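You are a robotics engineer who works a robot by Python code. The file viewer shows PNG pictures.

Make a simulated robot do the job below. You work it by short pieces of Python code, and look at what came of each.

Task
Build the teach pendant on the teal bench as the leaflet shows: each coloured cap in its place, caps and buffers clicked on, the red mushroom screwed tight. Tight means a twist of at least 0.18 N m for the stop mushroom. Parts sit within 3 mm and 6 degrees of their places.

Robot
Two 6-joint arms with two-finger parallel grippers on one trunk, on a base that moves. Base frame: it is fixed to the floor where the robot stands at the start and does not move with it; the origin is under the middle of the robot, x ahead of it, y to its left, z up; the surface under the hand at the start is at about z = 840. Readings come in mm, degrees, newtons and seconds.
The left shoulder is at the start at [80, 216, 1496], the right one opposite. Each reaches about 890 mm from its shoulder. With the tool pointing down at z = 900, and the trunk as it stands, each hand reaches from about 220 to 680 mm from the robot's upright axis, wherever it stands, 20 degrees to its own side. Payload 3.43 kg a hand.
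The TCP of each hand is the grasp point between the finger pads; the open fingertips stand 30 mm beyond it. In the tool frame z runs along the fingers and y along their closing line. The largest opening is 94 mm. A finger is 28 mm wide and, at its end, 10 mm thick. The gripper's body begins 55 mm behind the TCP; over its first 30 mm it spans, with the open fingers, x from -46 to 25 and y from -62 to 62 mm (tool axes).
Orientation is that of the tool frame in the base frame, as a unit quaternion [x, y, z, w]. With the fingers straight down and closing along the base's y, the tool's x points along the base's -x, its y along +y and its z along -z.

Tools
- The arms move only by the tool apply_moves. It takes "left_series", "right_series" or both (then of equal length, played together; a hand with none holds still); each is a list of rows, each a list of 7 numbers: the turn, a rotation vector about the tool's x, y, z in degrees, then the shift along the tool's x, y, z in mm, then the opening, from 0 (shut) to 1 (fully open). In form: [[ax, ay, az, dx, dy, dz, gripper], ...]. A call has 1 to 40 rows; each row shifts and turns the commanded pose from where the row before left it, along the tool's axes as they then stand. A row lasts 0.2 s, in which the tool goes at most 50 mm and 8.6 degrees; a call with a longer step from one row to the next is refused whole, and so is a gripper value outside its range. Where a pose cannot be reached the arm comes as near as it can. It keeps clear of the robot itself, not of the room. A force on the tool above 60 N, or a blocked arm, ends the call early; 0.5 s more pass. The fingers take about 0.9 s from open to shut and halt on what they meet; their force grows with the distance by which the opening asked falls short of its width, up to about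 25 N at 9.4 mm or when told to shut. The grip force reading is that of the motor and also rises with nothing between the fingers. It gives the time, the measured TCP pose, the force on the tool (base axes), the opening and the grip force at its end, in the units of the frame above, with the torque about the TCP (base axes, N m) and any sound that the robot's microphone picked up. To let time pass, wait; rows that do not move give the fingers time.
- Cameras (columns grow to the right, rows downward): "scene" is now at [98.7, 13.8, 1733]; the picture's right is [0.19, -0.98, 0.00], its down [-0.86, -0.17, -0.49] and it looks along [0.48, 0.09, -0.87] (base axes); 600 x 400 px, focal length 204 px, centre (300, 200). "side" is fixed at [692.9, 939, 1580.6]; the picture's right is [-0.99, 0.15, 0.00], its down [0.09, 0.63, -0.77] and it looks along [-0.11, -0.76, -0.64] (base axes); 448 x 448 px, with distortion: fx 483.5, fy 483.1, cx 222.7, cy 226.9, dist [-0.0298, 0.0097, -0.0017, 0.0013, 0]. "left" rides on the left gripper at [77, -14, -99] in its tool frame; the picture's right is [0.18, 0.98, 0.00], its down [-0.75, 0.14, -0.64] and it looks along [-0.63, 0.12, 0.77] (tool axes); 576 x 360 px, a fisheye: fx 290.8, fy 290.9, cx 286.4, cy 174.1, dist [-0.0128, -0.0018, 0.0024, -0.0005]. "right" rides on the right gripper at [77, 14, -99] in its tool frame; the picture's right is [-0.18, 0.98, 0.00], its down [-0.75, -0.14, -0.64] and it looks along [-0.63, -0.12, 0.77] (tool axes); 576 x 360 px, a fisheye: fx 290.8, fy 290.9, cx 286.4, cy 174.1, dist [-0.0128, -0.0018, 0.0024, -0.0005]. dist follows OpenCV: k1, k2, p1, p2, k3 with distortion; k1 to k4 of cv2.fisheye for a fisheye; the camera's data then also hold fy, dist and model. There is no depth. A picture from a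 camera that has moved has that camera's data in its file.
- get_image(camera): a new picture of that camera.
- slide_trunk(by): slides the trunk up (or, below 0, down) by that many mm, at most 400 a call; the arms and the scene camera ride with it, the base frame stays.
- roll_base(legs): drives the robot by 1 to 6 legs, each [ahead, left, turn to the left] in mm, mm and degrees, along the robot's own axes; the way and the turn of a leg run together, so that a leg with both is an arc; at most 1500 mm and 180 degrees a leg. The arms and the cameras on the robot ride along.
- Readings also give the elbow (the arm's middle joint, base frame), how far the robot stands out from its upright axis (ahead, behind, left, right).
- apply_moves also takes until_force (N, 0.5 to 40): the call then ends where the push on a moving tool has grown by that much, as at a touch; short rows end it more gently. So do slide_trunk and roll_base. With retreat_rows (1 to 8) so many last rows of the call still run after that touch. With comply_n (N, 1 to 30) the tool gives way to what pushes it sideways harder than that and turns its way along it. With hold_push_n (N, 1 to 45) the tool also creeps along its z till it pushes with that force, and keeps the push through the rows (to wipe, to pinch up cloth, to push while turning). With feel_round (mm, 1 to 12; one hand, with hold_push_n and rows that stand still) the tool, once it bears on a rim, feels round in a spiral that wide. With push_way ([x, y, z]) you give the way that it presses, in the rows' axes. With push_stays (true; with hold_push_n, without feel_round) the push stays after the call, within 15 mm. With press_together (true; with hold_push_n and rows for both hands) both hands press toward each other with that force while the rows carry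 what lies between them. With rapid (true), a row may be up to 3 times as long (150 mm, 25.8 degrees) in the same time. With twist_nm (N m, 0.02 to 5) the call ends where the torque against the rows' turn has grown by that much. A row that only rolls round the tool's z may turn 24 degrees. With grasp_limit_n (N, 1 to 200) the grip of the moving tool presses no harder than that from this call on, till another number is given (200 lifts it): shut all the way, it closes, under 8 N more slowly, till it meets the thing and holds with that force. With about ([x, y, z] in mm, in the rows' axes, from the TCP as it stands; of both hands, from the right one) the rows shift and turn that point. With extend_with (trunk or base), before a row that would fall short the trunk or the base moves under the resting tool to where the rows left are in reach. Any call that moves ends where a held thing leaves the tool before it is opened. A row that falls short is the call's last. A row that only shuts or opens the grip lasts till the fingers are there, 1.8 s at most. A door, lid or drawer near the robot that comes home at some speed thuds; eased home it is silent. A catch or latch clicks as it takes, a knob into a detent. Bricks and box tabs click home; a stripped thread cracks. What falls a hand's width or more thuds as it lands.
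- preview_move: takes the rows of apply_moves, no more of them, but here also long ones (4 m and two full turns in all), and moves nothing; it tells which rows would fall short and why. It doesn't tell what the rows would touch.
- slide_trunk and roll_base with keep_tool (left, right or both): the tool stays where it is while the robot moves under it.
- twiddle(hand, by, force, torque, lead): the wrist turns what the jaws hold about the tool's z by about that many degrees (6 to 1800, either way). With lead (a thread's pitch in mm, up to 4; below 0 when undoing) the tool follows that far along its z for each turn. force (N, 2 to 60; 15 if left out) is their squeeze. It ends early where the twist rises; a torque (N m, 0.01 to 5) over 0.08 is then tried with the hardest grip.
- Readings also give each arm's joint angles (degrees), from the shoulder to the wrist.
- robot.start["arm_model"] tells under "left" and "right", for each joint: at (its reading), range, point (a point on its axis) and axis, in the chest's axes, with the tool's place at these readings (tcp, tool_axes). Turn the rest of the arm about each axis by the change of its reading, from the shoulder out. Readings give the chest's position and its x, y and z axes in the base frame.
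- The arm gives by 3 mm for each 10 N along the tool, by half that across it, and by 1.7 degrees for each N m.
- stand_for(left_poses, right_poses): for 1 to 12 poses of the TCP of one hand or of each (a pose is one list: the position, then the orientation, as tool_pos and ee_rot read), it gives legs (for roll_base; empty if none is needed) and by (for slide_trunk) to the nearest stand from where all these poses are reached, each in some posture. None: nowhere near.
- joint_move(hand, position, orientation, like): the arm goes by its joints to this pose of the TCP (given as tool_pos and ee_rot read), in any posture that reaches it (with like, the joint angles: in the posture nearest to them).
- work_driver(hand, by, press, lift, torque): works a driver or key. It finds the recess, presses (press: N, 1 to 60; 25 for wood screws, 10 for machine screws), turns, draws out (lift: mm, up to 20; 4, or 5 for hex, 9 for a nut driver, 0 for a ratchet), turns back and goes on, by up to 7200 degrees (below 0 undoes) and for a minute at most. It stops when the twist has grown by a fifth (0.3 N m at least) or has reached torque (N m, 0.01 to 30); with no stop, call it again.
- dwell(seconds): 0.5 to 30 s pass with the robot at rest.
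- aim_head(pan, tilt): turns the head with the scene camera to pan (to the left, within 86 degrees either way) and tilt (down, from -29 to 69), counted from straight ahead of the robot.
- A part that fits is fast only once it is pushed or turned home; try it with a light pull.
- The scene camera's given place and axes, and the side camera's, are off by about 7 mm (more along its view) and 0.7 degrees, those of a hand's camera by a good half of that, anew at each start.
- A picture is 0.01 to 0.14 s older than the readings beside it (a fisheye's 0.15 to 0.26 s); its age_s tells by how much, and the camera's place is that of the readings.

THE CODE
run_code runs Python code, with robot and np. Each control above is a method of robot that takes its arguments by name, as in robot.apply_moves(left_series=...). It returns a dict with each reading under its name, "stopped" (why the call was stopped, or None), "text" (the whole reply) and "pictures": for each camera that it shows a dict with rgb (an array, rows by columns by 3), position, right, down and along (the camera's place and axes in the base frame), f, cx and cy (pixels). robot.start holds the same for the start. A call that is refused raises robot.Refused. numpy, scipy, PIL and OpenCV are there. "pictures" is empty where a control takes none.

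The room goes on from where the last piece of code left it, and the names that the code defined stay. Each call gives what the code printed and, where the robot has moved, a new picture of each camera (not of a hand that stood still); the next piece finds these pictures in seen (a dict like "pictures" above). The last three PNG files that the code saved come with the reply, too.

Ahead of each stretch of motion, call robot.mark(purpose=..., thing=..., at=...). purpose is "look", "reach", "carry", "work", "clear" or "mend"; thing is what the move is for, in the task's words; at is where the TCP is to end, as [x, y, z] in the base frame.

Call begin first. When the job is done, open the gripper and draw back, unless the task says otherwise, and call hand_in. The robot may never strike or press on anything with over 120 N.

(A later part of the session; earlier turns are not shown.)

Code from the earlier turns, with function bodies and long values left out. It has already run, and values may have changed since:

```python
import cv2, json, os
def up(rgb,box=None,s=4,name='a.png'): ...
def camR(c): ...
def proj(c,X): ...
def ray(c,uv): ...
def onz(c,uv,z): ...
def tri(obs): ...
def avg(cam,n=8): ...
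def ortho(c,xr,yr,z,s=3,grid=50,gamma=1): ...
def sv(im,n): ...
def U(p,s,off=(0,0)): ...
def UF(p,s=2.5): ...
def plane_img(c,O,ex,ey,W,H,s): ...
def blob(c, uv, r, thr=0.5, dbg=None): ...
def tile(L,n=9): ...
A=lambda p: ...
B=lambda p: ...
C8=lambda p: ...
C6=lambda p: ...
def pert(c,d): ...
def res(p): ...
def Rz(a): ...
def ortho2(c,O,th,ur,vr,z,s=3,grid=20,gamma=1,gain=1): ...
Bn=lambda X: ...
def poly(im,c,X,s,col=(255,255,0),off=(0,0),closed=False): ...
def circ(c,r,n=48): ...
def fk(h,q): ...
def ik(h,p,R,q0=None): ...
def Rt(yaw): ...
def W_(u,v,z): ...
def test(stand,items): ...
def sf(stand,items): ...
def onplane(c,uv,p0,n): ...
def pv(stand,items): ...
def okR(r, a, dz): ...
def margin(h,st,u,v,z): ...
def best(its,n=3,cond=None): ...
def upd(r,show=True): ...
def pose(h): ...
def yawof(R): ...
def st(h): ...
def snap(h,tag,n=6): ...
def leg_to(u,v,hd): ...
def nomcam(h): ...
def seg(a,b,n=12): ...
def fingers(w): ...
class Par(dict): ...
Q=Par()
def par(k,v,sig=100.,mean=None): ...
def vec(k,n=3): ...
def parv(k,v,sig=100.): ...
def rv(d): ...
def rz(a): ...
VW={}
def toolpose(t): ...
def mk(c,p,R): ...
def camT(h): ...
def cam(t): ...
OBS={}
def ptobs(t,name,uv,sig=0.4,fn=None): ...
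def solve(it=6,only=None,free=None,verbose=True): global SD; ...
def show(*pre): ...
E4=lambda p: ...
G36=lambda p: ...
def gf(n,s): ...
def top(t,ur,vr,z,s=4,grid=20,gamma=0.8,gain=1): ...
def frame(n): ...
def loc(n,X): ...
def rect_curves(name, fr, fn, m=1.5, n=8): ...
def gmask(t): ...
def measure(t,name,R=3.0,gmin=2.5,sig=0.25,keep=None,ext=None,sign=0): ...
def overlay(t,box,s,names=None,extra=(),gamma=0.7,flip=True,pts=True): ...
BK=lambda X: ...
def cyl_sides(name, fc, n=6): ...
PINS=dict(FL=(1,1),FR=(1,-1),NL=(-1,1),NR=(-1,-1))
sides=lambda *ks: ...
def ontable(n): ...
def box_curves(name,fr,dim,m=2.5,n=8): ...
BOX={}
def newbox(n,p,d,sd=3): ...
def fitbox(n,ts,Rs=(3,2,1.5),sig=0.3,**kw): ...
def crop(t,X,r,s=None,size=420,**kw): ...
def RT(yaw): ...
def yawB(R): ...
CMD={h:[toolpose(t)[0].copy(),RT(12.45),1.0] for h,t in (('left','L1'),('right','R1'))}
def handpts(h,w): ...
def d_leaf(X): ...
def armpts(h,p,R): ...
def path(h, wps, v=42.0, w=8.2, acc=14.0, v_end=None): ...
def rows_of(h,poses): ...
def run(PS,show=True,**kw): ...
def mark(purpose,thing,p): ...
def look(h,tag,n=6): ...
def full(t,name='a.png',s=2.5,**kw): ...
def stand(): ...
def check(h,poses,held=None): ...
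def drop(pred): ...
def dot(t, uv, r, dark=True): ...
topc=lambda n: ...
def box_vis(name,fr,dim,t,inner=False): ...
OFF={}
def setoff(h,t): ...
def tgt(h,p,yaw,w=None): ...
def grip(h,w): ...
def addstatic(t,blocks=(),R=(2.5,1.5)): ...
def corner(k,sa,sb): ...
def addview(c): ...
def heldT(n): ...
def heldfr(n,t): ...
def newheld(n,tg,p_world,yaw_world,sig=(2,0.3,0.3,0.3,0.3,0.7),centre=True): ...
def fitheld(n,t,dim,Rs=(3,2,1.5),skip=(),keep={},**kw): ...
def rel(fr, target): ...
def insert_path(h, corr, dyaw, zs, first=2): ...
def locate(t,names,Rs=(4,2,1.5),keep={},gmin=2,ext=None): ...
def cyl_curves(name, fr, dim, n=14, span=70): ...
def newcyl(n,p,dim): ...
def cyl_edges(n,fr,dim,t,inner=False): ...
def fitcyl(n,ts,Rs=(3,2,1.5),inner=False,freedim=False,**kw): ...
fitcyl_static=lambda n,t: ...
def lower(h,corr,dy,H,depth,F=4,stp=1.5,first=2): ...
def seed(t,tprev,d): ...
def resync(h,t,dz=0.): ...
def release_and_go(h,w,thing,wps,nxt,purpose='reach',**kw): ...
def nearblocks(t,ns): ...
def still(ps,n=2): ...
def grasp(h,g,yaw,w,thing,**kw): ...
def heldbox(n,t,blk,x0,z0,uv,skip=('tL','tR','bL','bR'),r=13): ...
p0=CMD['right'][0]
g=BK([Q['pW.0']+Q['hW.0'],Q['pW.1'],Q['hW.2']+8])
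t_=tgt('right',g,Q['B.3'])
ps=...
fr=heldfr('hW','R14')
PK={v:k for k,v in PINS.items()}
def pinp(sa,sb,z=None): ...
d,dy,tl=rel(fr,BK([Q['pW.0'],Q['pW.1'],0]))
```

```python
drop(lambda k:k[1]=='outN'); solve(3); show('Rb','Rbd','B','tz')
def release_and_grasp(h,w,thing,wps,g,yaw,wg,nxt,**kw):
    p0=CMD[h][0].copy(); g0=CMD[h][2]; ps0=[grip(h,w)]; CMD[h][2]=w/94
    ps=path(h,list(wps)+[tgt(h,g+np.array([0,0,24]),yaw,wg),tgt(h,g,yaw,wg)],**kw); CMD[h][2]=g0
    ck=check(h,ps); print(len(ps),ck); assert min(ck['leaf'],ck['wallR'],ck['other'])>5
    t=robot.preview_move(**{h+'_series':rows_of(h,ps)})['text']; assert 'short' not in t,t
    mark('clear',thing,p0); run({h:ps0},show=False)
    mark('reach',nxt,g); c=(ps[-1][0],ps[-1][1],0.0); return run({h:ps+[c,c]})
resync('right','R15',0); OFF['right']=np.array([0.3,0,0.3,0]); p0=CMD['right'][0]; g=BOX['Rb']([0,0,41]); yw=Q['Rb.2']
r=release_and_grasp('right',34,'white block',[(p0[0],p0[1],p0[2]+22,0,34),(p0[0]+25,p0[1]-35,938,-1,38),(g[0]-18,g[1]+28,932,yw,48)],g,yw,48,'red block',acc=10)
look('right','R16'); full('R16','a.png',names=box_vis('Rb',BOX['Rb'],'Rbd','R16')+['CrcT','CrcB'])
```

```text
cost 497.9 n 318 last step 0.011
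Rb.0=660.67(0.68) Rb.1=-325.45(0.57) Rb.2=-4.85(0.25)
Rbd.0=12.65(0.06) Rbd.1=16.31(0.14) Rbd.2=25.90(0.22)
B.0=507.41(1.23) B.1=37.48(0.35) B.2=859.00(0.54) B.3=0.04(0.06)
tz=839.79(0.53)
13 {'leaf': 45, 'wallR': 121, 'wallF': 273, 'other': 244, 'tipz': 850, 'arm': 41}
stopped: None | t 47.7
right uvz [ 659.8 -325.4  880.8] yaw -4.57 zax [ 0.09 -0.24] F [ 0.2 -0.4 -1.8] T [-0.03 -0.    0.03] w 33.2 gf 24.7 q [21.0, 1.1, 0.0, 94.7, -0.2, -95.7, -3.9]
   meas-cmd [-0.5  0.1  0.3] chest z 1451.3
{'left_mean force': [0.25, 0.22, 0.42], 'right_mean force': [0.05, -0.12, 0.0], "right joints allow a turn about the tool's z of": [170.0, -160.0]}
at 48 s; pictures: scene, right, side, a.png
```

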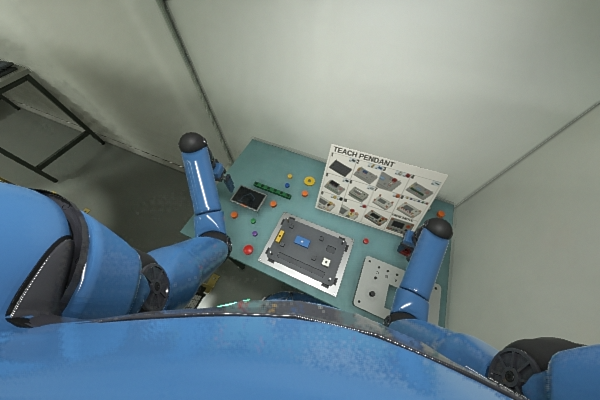

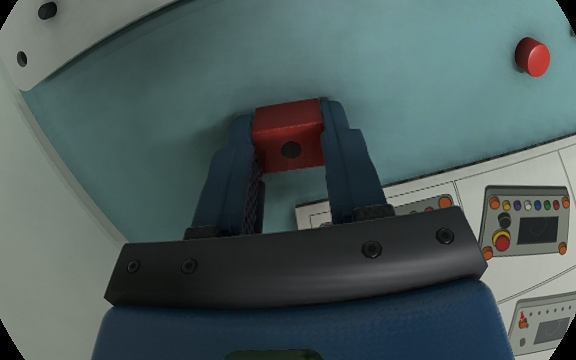

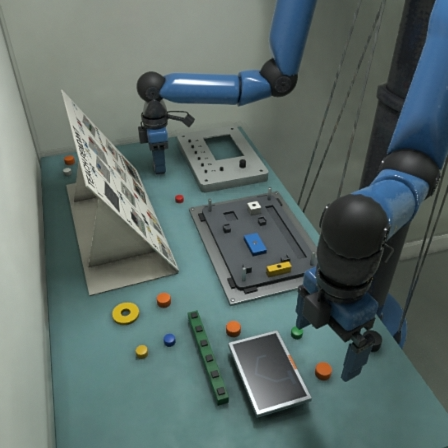

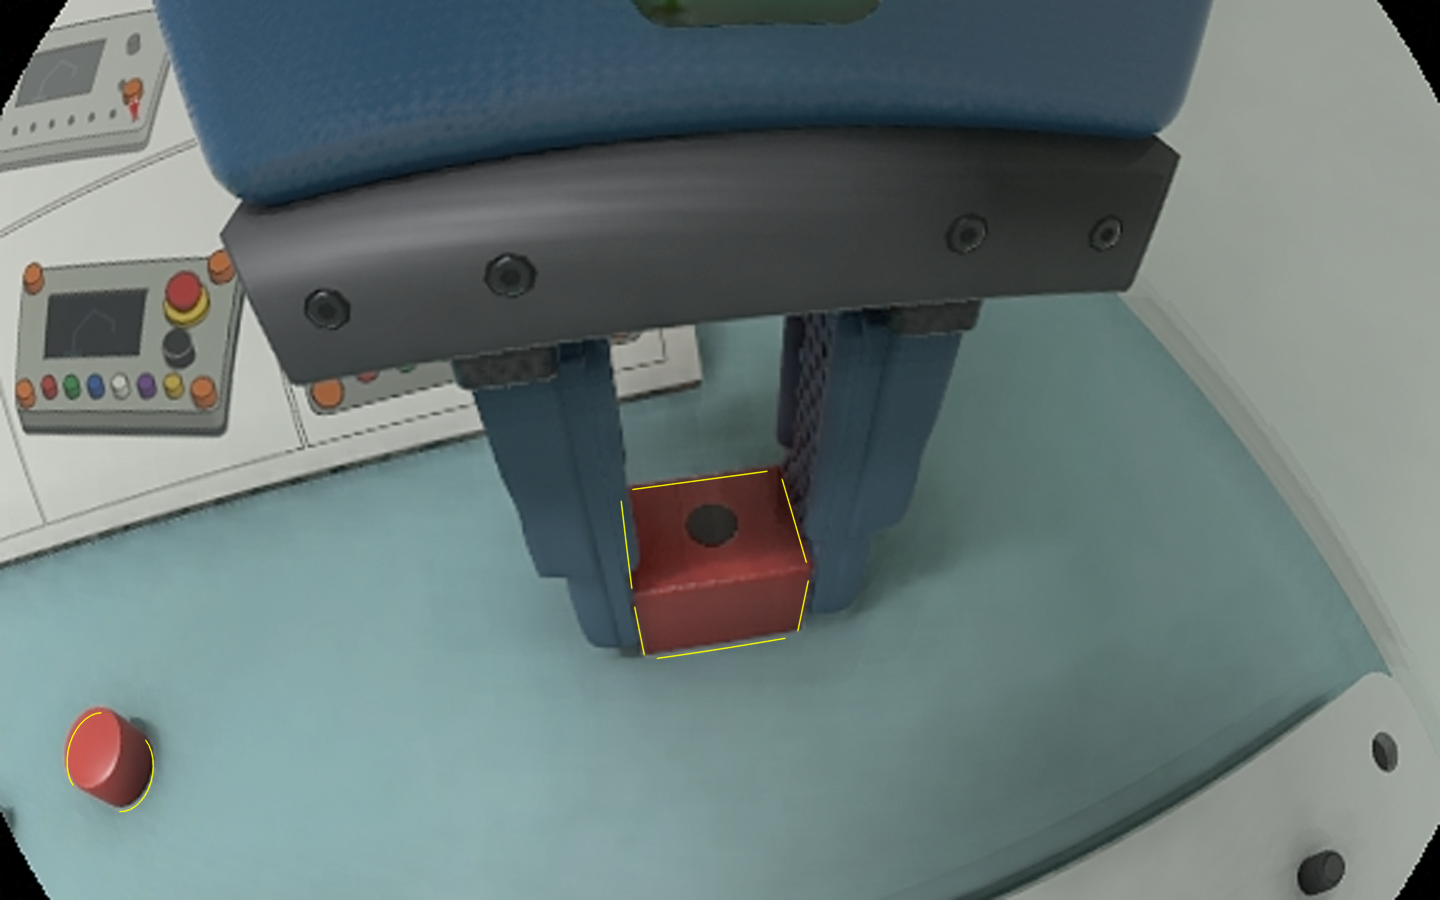

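```python
locate('R16',['CrcT','CrcB'],Rs=(4,2.5,1.5))
heldbox('hR','R16','Rb',-2,40.5,UF((712,525)),r=14); solve(4); show('hR','dR16','Rbd'); print(setoff('right','R16'))
sv(overlay('R16',(240,70,340,185),7),'b.png')
OFF['right']=np.array([0.4,-0.6,0.8,0])
p0=CMD['right'][0]; g=BK([Q['pR.0']+Q['hR.0'],Q['pR.1'],Q['hR.2']+8]); t_=tgt('right',g,Q['B.3'])
ps=path('right',[(p0[0]-3,p0[1]+4,p0[2]+26,-4.5),(590,-190,944,-2),(t_[0]+2,t_[1]-20,942,0),(t_[0],t_[1],t_[2]+14,t_[3]),t_],acc=11)
print(len(ps),check('right',ps))
mark('carry','red block',g)
r=run({'right':still(ps)})
look('right','R17')
locate('R17',['pSF','pSR','pSN','pRN','outR','outF','pinNR+','pinNR-','pinFR+','pinFR-','pinFL+','pinFL-'],Rs=(3,2,1.5),keep={'outF':lambda i:i>3,'outR':lambda i:i>2})
ptobs('R17','hRR17dot',dot('R17',UF((712,525)),14),0.3,lambda:heldfr('hR','R17')([0,0,Q['Rbd.2']]))
fr=heldfr('hR','R17'); solve(4); show('hR','dR17')
d,dy,tl=rel(fr,BK([Q['pR.0'],Q['pR.1'],0])); print(d,dy,tl,setoff('right','R17'))
def worst(t,n=5): print(sorted([(round(float(np.sqrt(np.mean(OBS[k]()**2))*getattr(OBS[k],'sg',.4)),2),k[1]) for k in OBS if k[0]==t],reverse=True)[:n])
worst('R17'); full('R17','a.png')
```

```text
cost 511.3 n 330 last step 0.034
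hR.0=-1.94(0.55) hR.1=-0.14(0.18) hR.2=40.43(0.56) hR.3=0.04(0.24) hR.4=0.03(0.26) hR.5=-0.25(0.25)
dR16.0=-0.80(0.47) dR16.1=0.36(0.57) dR16.2=-0.61(0.51) dR16.3=-0.03(0.07) dR16.4=0.00(0.07) dR16.5=0.01(0.07)
Rbd.0=12.65(0.05) Rbd.1=16.40(0.13) Rbd.2=25.76(0.19)
[-1.72514193  0.39657121 -0.36941796  0.26654246]
12 {'leaf': 52, 'wallR': 122, 'wallF': 273, 'other': 258, 'tipz': 861, 'arm': 34}
stopped: None | t 50.6
right uvz [541.6 -50.2 905.9] yaw 0.14 zax [-0.01 -0.11] F [-0.4 -0.1 -0.7] T [0.01 0.02 0.  ] w 33.2 gf 24.8 q [-30.0, -4.3, 0.0, 105.3, 0.0, -101.0, 42.3]
   meas-cmd [-0.5 -0.1 -0.8] chest z 1451.3
{'left_mean force': [-0.09, -0.08, 0.05], 'right_mean force': [-0.21, 0.13, -0.45], "right joints allow a turn about the tool's z of": [130.0, -210.0]}
cost 519.2 n 336 last step 0.006
hR.0=-1.93(0.55) hR.1=-0.14(0.17) hR.2=40.39(0.56) hR.3=0.04(0.24) hR.4=0.03(0.26) hR.5=-0.22(0.25)
dR17.0=-0.10(0.33) dR17.1=-0.22(0.35) dR17.2=0.49(0.38) dR17.3=0.01(0.06) dR17.4=-0.00(0.07) dR17.5=-0.01(0.05)
[-1.25269392  0.70617666  7.59445268] 0.15809401592007824 [-0.23089566  0.0180959 ] [-0.83919476  0.31325281  0.32012729  0.11639165]
[(0.72, 'hRR17dot'), (0.2, 'pinFL-'), (0.19, 'outF'), (0.17, 'pinFL+'), (0.14, 'outR')]
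at 51 s; pictures: scene, right, side, b.png, a.png
```

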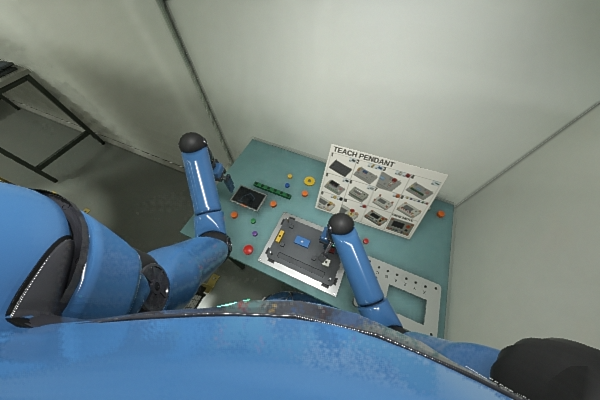

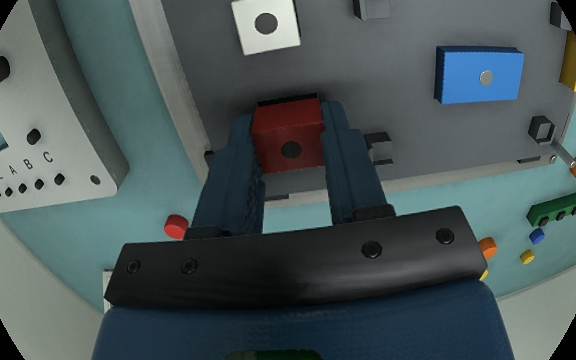

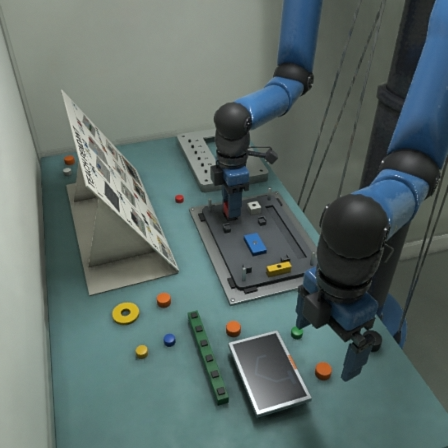

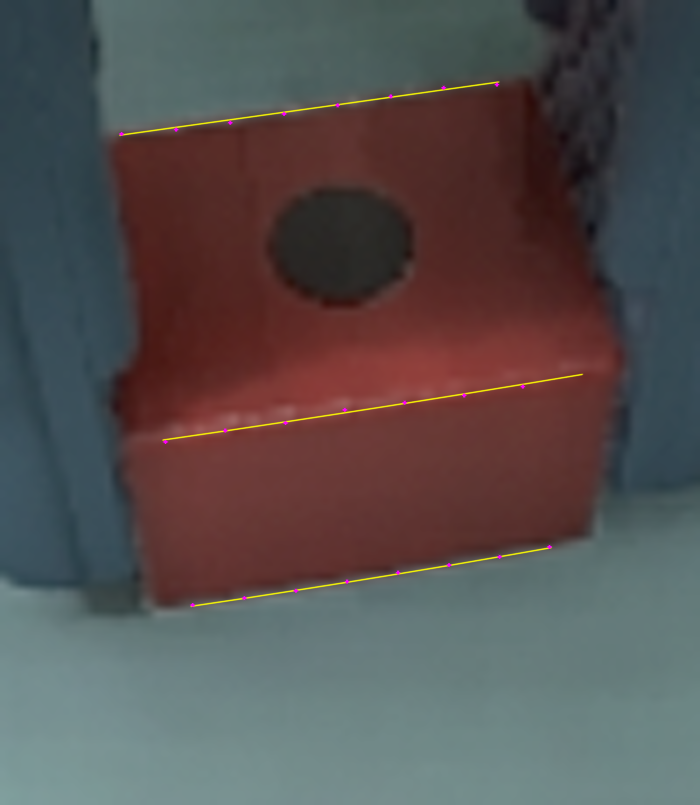

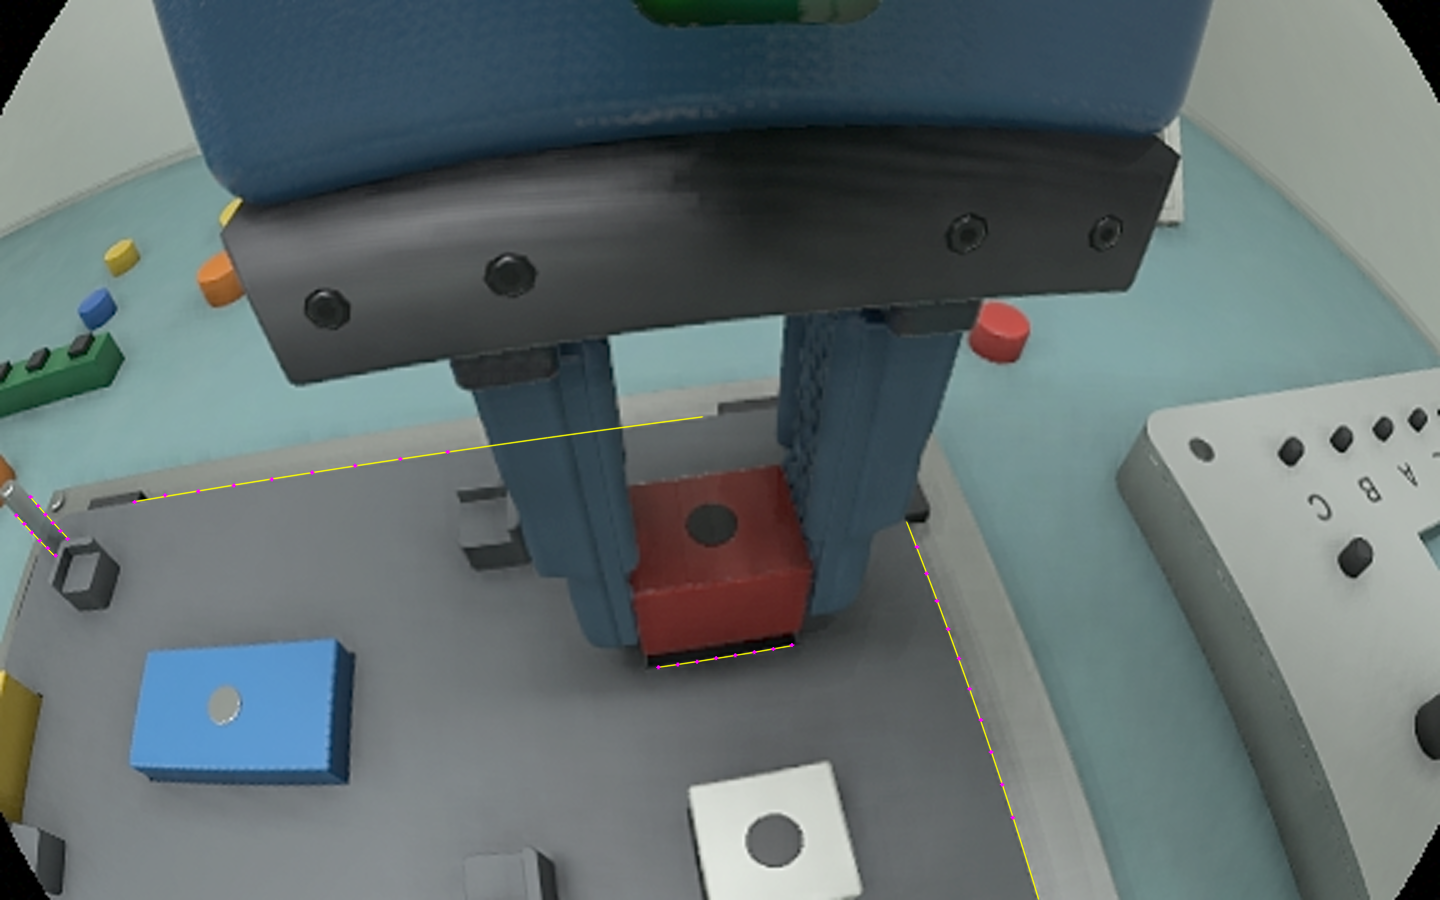

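```python
drop(lambda k:k==('R17','hRR17dot'))
mark('carry','red block',BK([Q['pR.0']+Q['hR.0'],Q['pR.1'],34]))
r=lower('right',-d,-dy,d[2],6.4)
look('right','R18'); seed('R18','R17',CMD['right'][0]-VW['R17']['cmd'][0])
locate('R18',['outR','outF','pinFL+','pinFL-'],keep={'outF':lambda i:i>3,'outR':lambda i:i>2})
print(toolpose('R18')[0]-toolpose('R17')[0], rel(heldfr('hR','R18'),BK([Q['pR.0'],Q['pR.1'],0])))
full('R18','a.png')
# key strip and display from the earlier pictures
sv(np.vstack([top(t,(680,745),(180,420),859,5.5) for t in ('L0','R1','SD')]),'b.png')
sv(np.hstack([top(t,(555,690),(290,470),862,4) for t in ('L0','L1')]),'c.png')
```

```text
stopped: stopped in row 9 (right hand): the force on the tool changed by as much as was asked; the commanded pose now lies on the row's line, as far along as the tool got | t 53.0
right uvz [543.3 -50.6 892.8] yaw 0.14 zax [-0.01 -0.11] F [0.3 0.6 0.5] T [-0.02 -0.01 -0.03] w 33.2 gf 24.9 q [-29.7, -4.3, 0.0, 102.8, 0.0, -98.5, 42.1]
   meas-cmd [0. 0. 0.] chest z 1451.2
{"right joints allow a turn about the tool's z of": [130.0, -210.0], 'stopped in row 9 (right hand)': "the force on the tool changed by as much as was asked; the commanded pose now lies on the row's line, as far along as the tool got"}
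stopped at commanded depth 14.6..16.1; rim expected at 7.6, floor at 14.0
[  1.37895364  -0.637317   -14.26097113] (array([ 0.13179094,  0.04514606, -6.66614362]), np.float64(0.13067768014676984), array([-0.23885262,  0.05052597]))
at 53 s; pictures: scene, right, side, a.png, b.png, c.png
```

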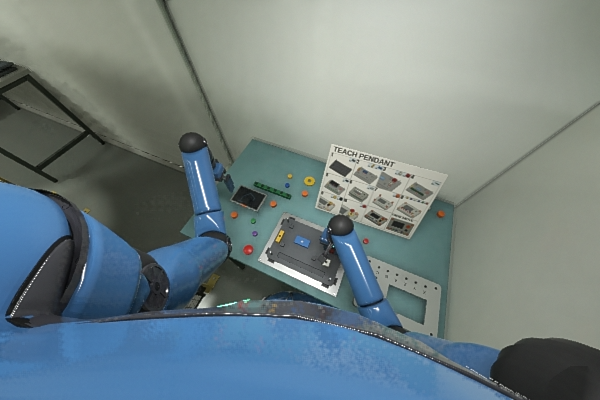

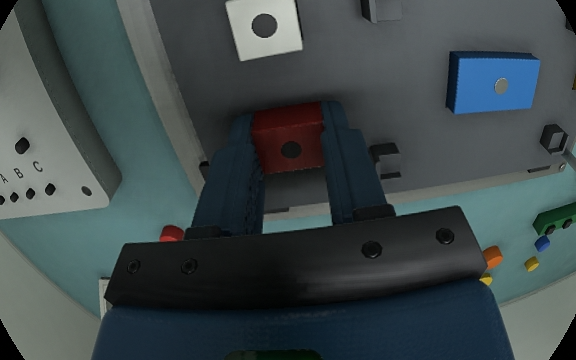

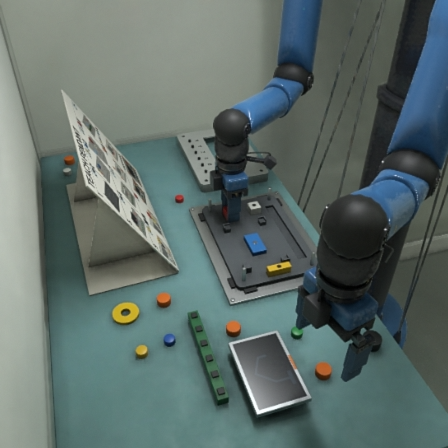

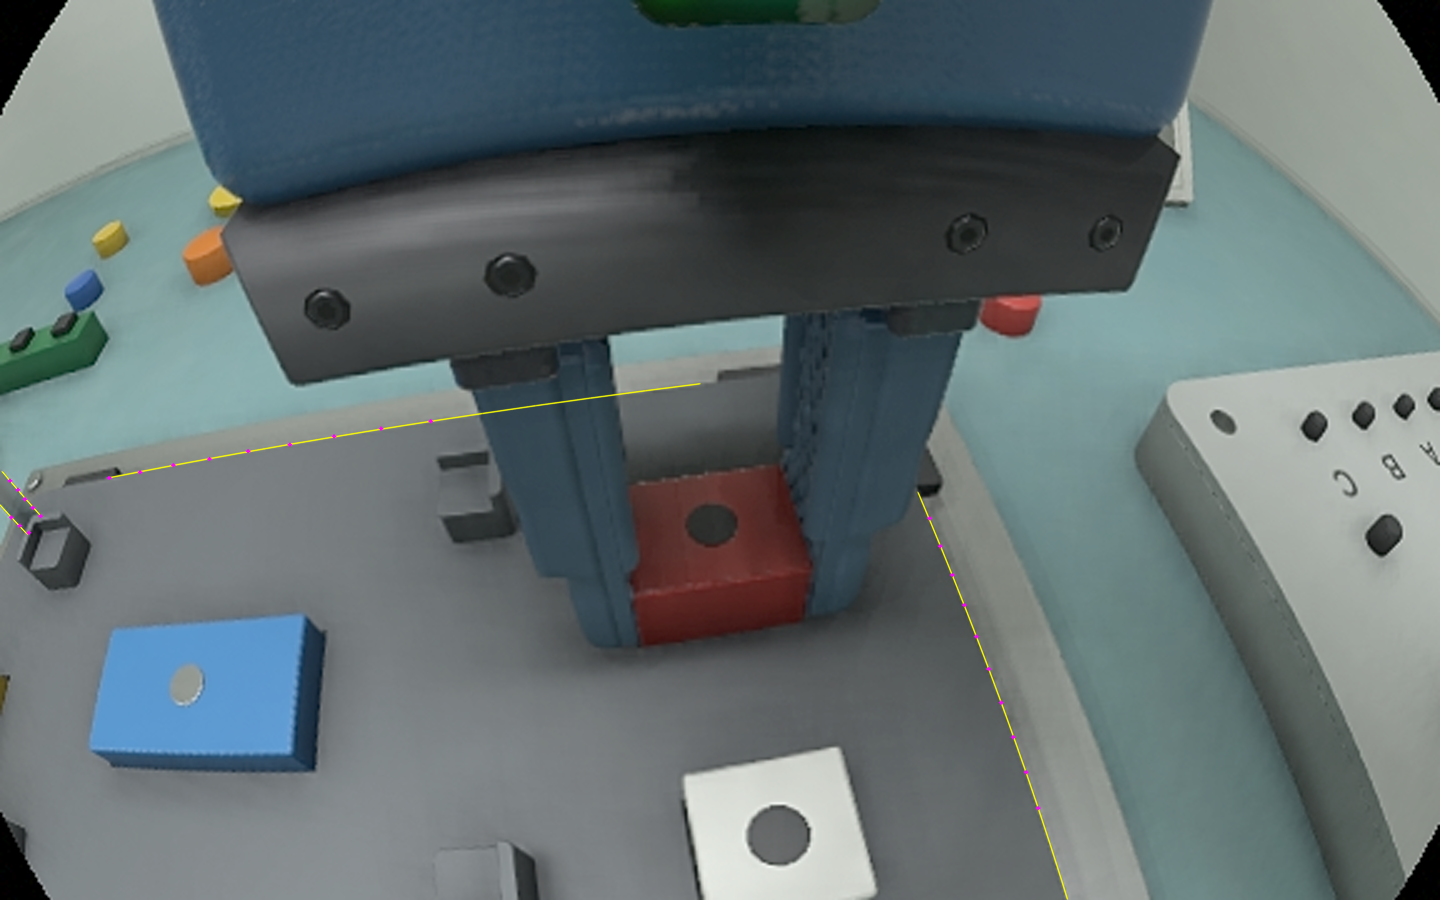

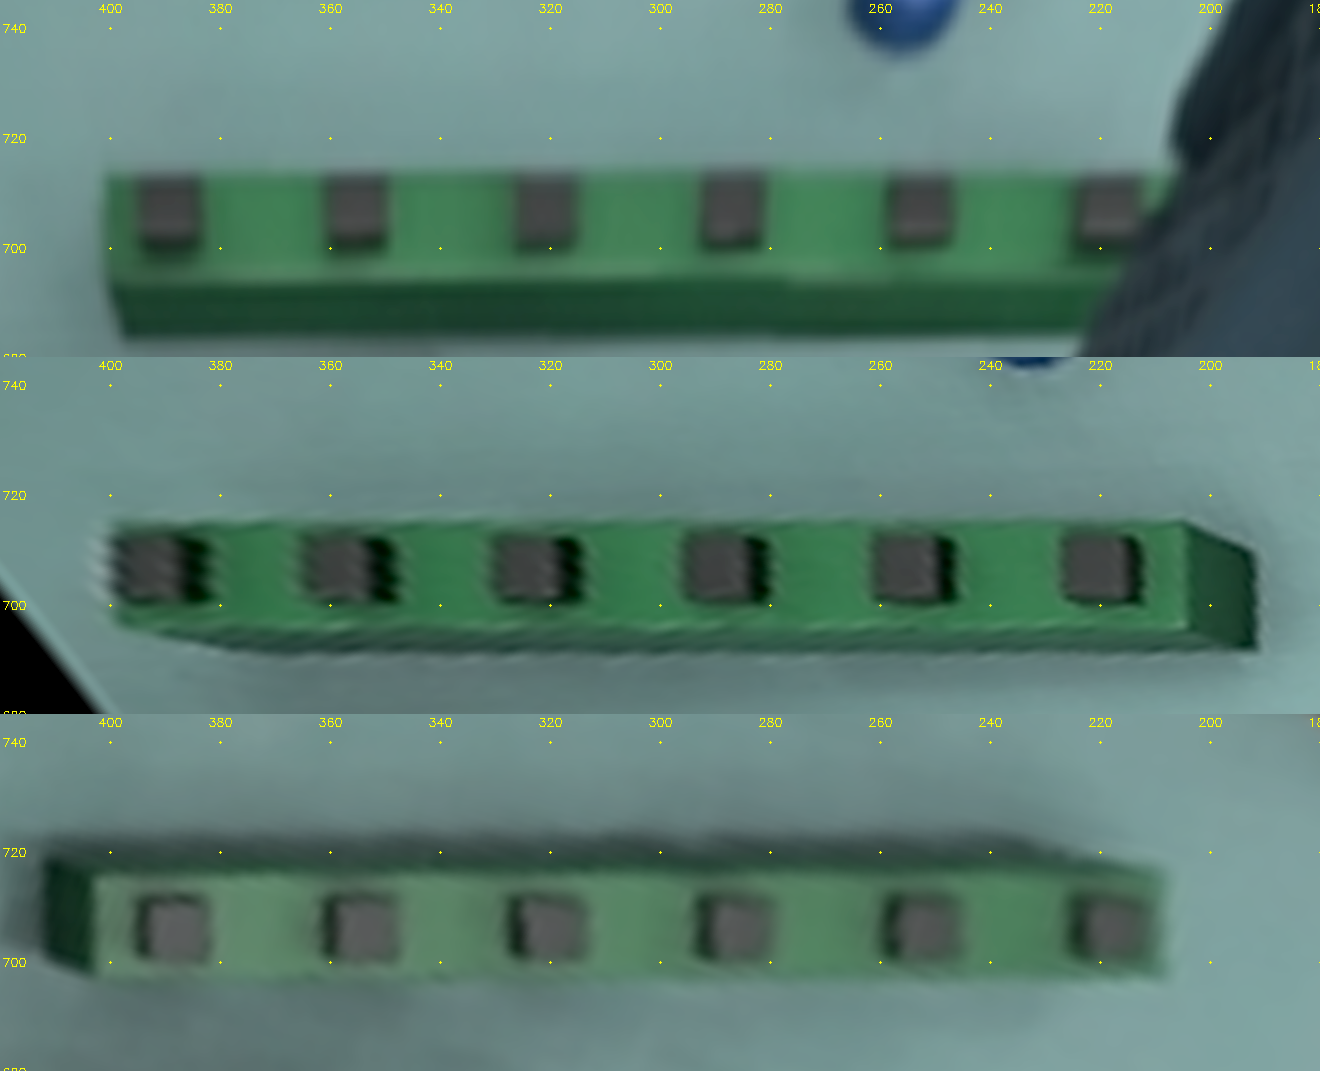

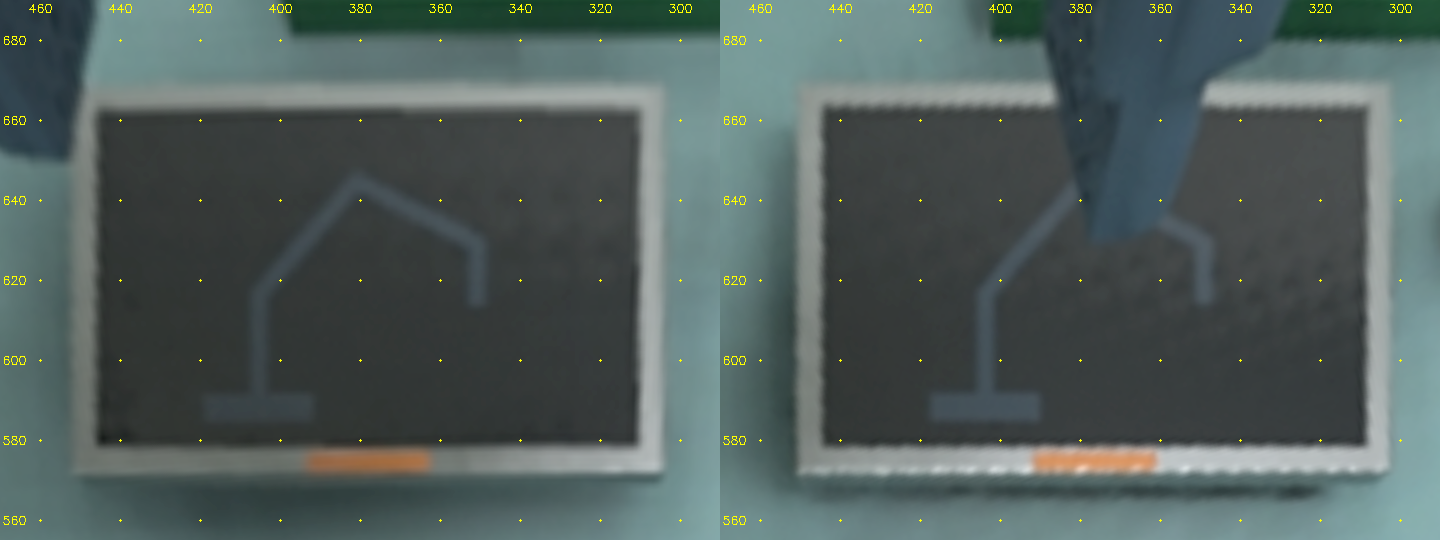

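```python
parv('D',[618,376,852,0],[10,10,10,3]); parv('Dd',[47,72,8],5); DF=lambda X:loc('D',X); box_curves('D',DF,'Dd',m=4,n=12)
parv('Dsc',[42,67],5); rect_curves('Ds',DF,lambda:(0,0,*vec('Dsc',2),Q['Dd.2']),m=4,n=12)
def dcor(sa,sb): return lambda: DF([sa*Q['Dd.0'],sb*Q['Dd.1'],Q['Dd.2']])
cs_=[('L0','NL',UF((483,725))),('L0','NR',UF((810,737))),('L0','FR',UF((803,553))),('L1','NL',UF((726,713))),('L1','FL',UF((814,522))),('L1','FR',UF((1119,620))),('L1','NR',UF((1086,825))),
     ('SD','FR',B((686,1030))),('SD','NR',B((834,993))),('SD','NL',B((931,1192))),('SD','FL',B((772,1243))),('R4','NR',UF((208,501))),('R4','FL',UF((36,376))),('R10','FR',UF((104,364))),('R7','NR',UF((181,452))),('R1','FR',UF((79,716)))]
for t,k,uv in cs_: ptobs(t,'Dc'+k,uv,0.7,dcor(*PINS[k]))
solve(5,only=lambda k:k[1].startswith('Dc'),free=lambda p:p[:2] in('D.','Dd'))
Q['D.2']+=Q['Dd.2']-8; Q['Dd.2']=8
for R in (2.5,1.5):
    for t in ('L0','L1'):
        for e in sides('Ds'): measure(t,e,R+1.5,sign=0)
    solve(4,only=lambda k:k[1][:2] in('Dc','Ds'),free=lambda p:p[:2] in('D.','Dd','Ds'))
for t in ('R4','R7','R5'):
    for e in ('DbN','DbR','DsN','DsR','DsF','DsL'): measure(t,e,3)
solve(4); show('D','Dd','Dsc','tz','heleft')
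ed=sides('Dt','Db','Ds')
sv(np.hstack([overlay('R4',(440,110,576,250),5,names=ed),overlay('R7',(440,130,576,270),5,names=[])]),'a.png')
sv(np.hstack([overlay('SD',(220,320,320,425),7,names=[],gamma=.55),overlay('SD',(220,320,320,425),7,names=ed)]),'b.png')
sv(overlay('L1',(110,10,300,160),7,names=ed),'c.png')
```

```text
cost 21.4 n 7 last step 0.022
cost 37.0 n 9 last step 0.027
cost 36.4 n 9 last step 0.003
cost 570.3 n 351 last step 0.004
D.0=618.35(0.73) D.1=377.28(0.59) D.2=856.87(0.60) D.3=0.04(0.09)
Dd.0=47.18(0.22) Dd.1=72.37(0.24) Dd.2=10.36(0.23)
Dsc.0=41.82(0.11) Dsc.1=66.81(0.15)
tz=839.78(0.49)
heleft.0=4.26(0.54) heleft.1=0.08(0.20) heleft.2=-4.64(0.47) heleft.3=-0.12(0.06) heleft.4=0.05(0.11) heleft.5=0.15(0.07)
at 53 s; pictures: a.png, b.png, c.png
```

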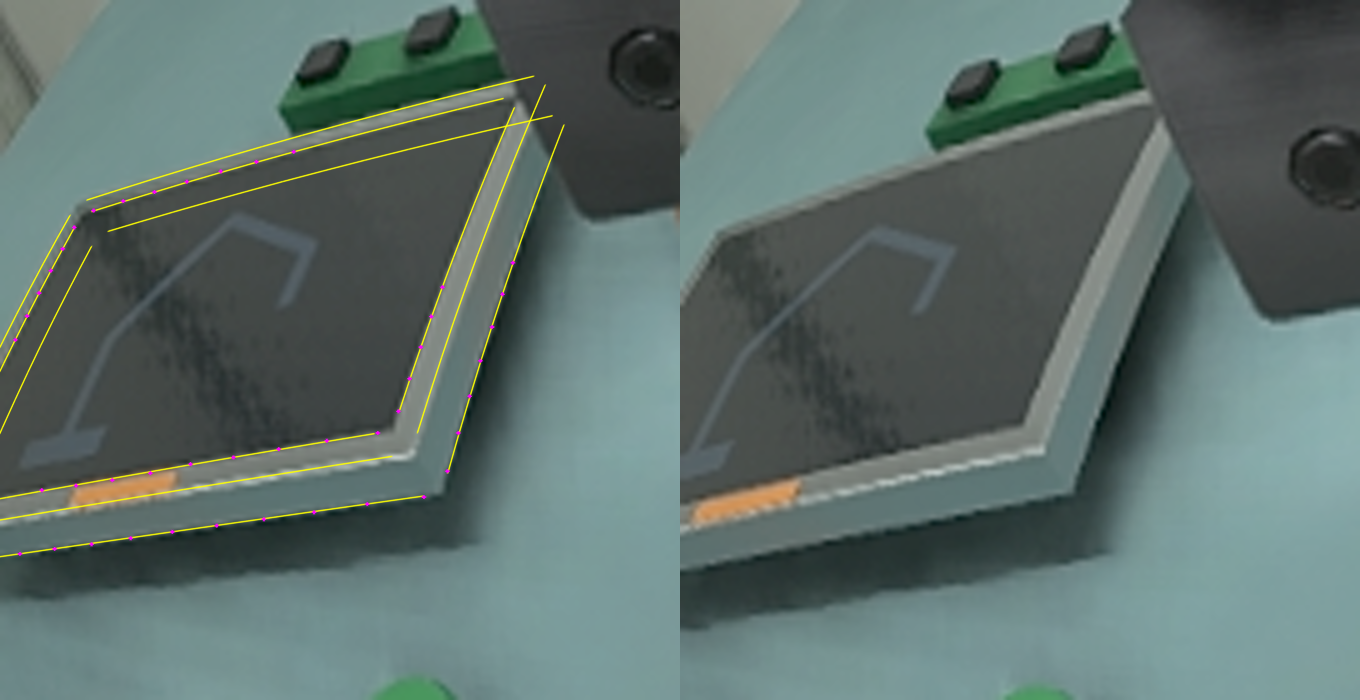

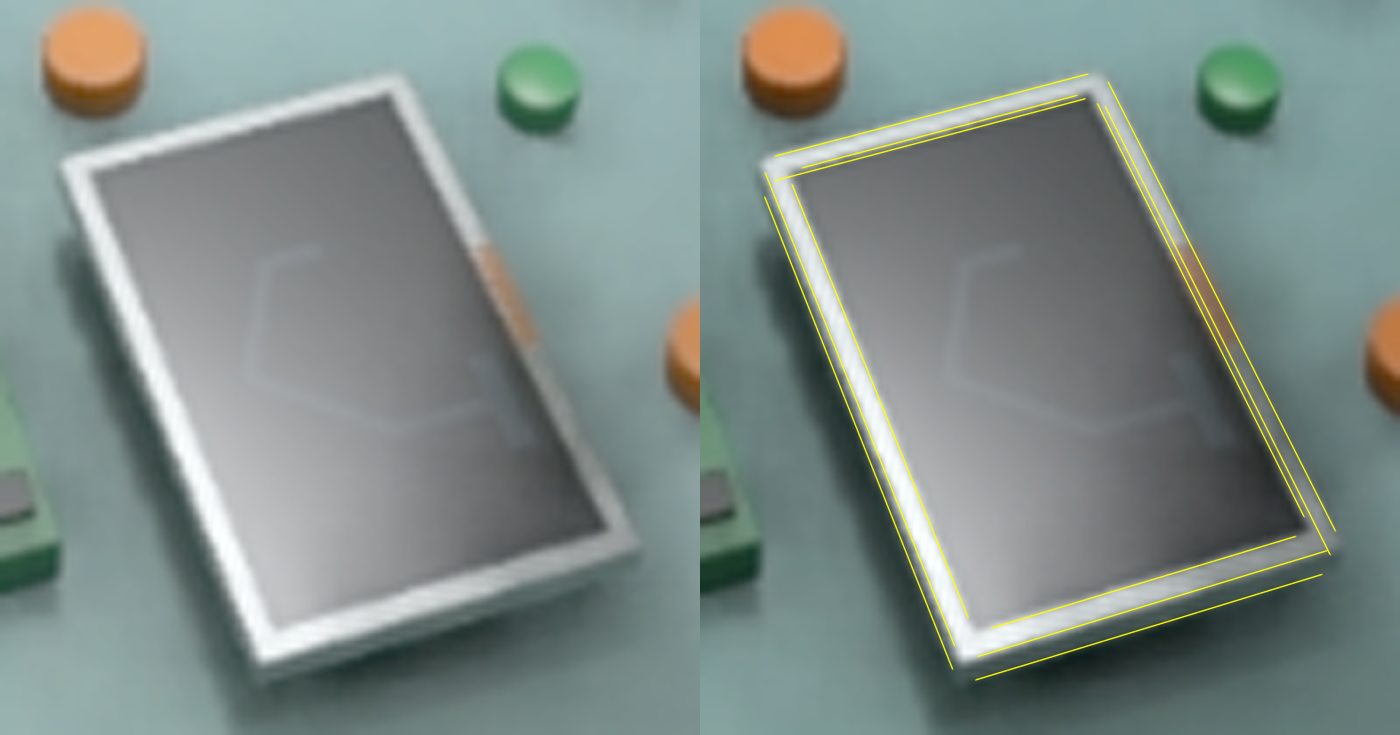

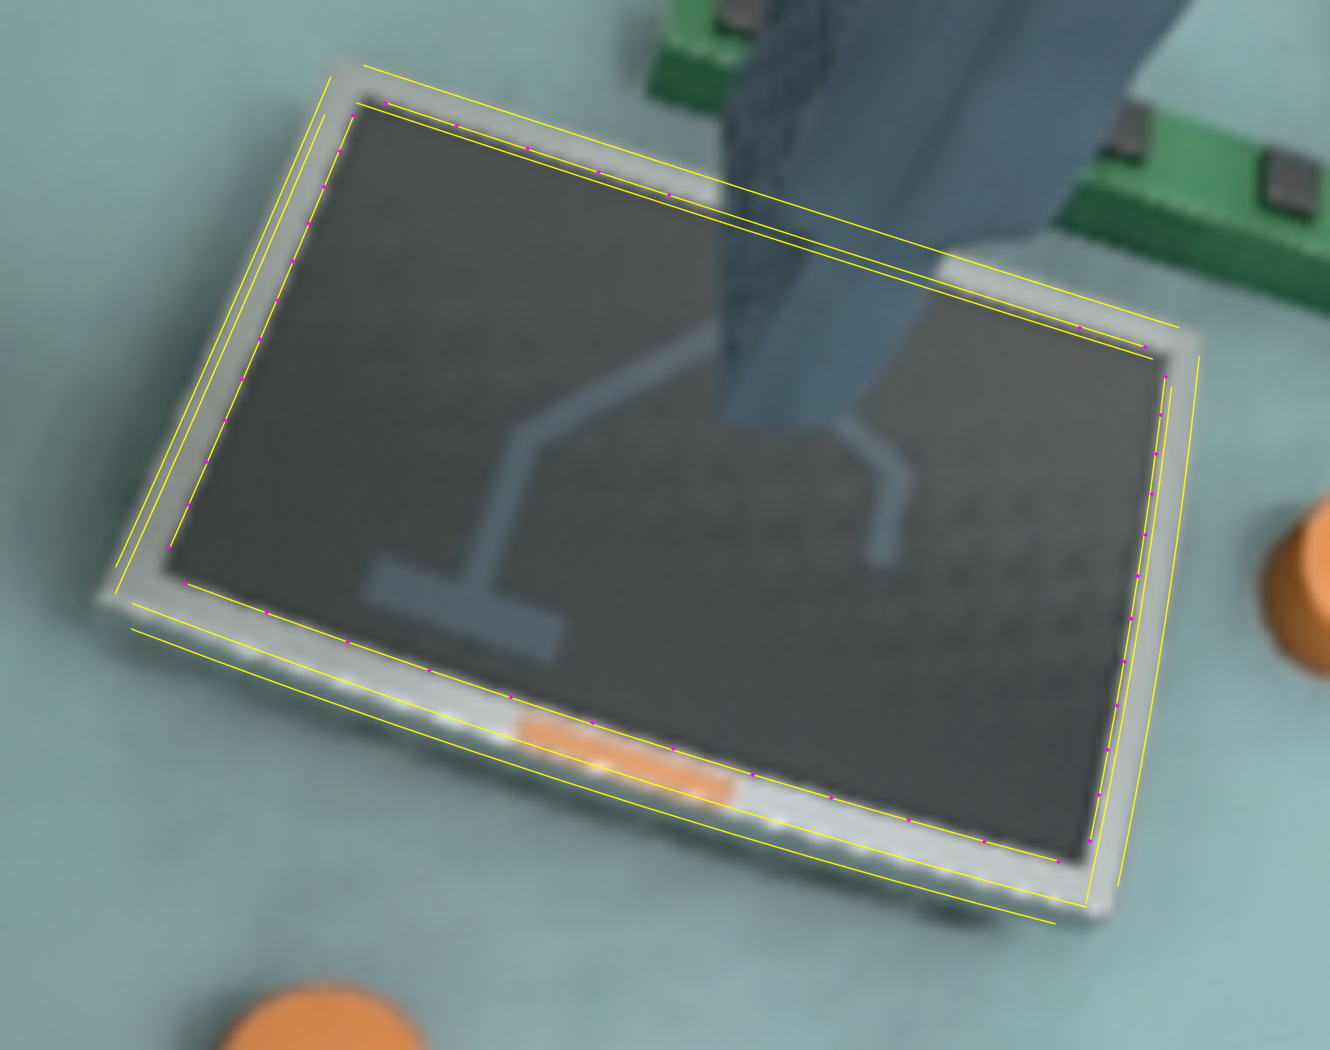

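```python
def zoom(t,X,r,size=460,gamma=0.55,extra=()):
    c=cam(t); uv=proj(c,X); rr=int(r*c['f']/np.linalg.norm(X-c['position']))+2; x0=int(np.clip(uv[0]-rr,0,576-2*rr)); y0=int(np.clip(uv[1]-rr,0,360-2*rr)); s=size/(2*rr)
    im=cv2.resize(overlay(t,(x0,y0,x0+2*rr,y0+2*rr),s,names=[],gamma=gamma,extra=extra),(size,size))
    return im,(lambda p:U((size-1-p[0],size-1-p[1]),s,(x0,y0)))
parv('dp',[19.5,30.1,48.6,73.6],2); parv('dh',[11,15,3,12],3)   # inner faces of the lips; seat height, lip top, lip thickness, seat length
def post_lines(sa,sb):
    ca,cb,ha,hb=vec('dp',4); hs,hl,tk,sl=vec('dh',4)
    P=lambda a,b,z:BK([ca+sa*(ha+a),cb+sb*(hb+b),z])
    return [np.array([P(0,0,hl),P(-sl,0,hl),P(-sl,tk,hl),P(tk,tk,hl),P(tk,-sl,hl),P(0,-sl,hl),P(0,0,hl)]),np.array([P(0,0,hs),P(-sl,0,hs),P(-sl,-sl,hs),P(0,-sl,hs),P(0,0,hs)]),np.array([P(tk,tk,0),P(-sl,tk,0),P(-sl,-sl,0),P(tk,-sl,0),P(tk,tk,0)])]
ZV=[('R11',-1,1),('R11',-1,-1),('R7',-1,1),('R15',-1,-1),('R18',1,-1),('R7',1,-1)]
ZZ=[zoom(t,BK([19.5+sa*44,30+sb*69,8]),17) for t,sa,sb in ZV]
sv(tile([z[0] for z in ZZ],3),'a.png')
sv(tile([zoom(t,BK([19.5+sa*44,30+sb*69,8]),17,extra=post_lines(sa,sb))[0] for t,sa,sb in ZV],3),'b.png')
```

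```text
at 53 s; pictures: a.png, b.png
```

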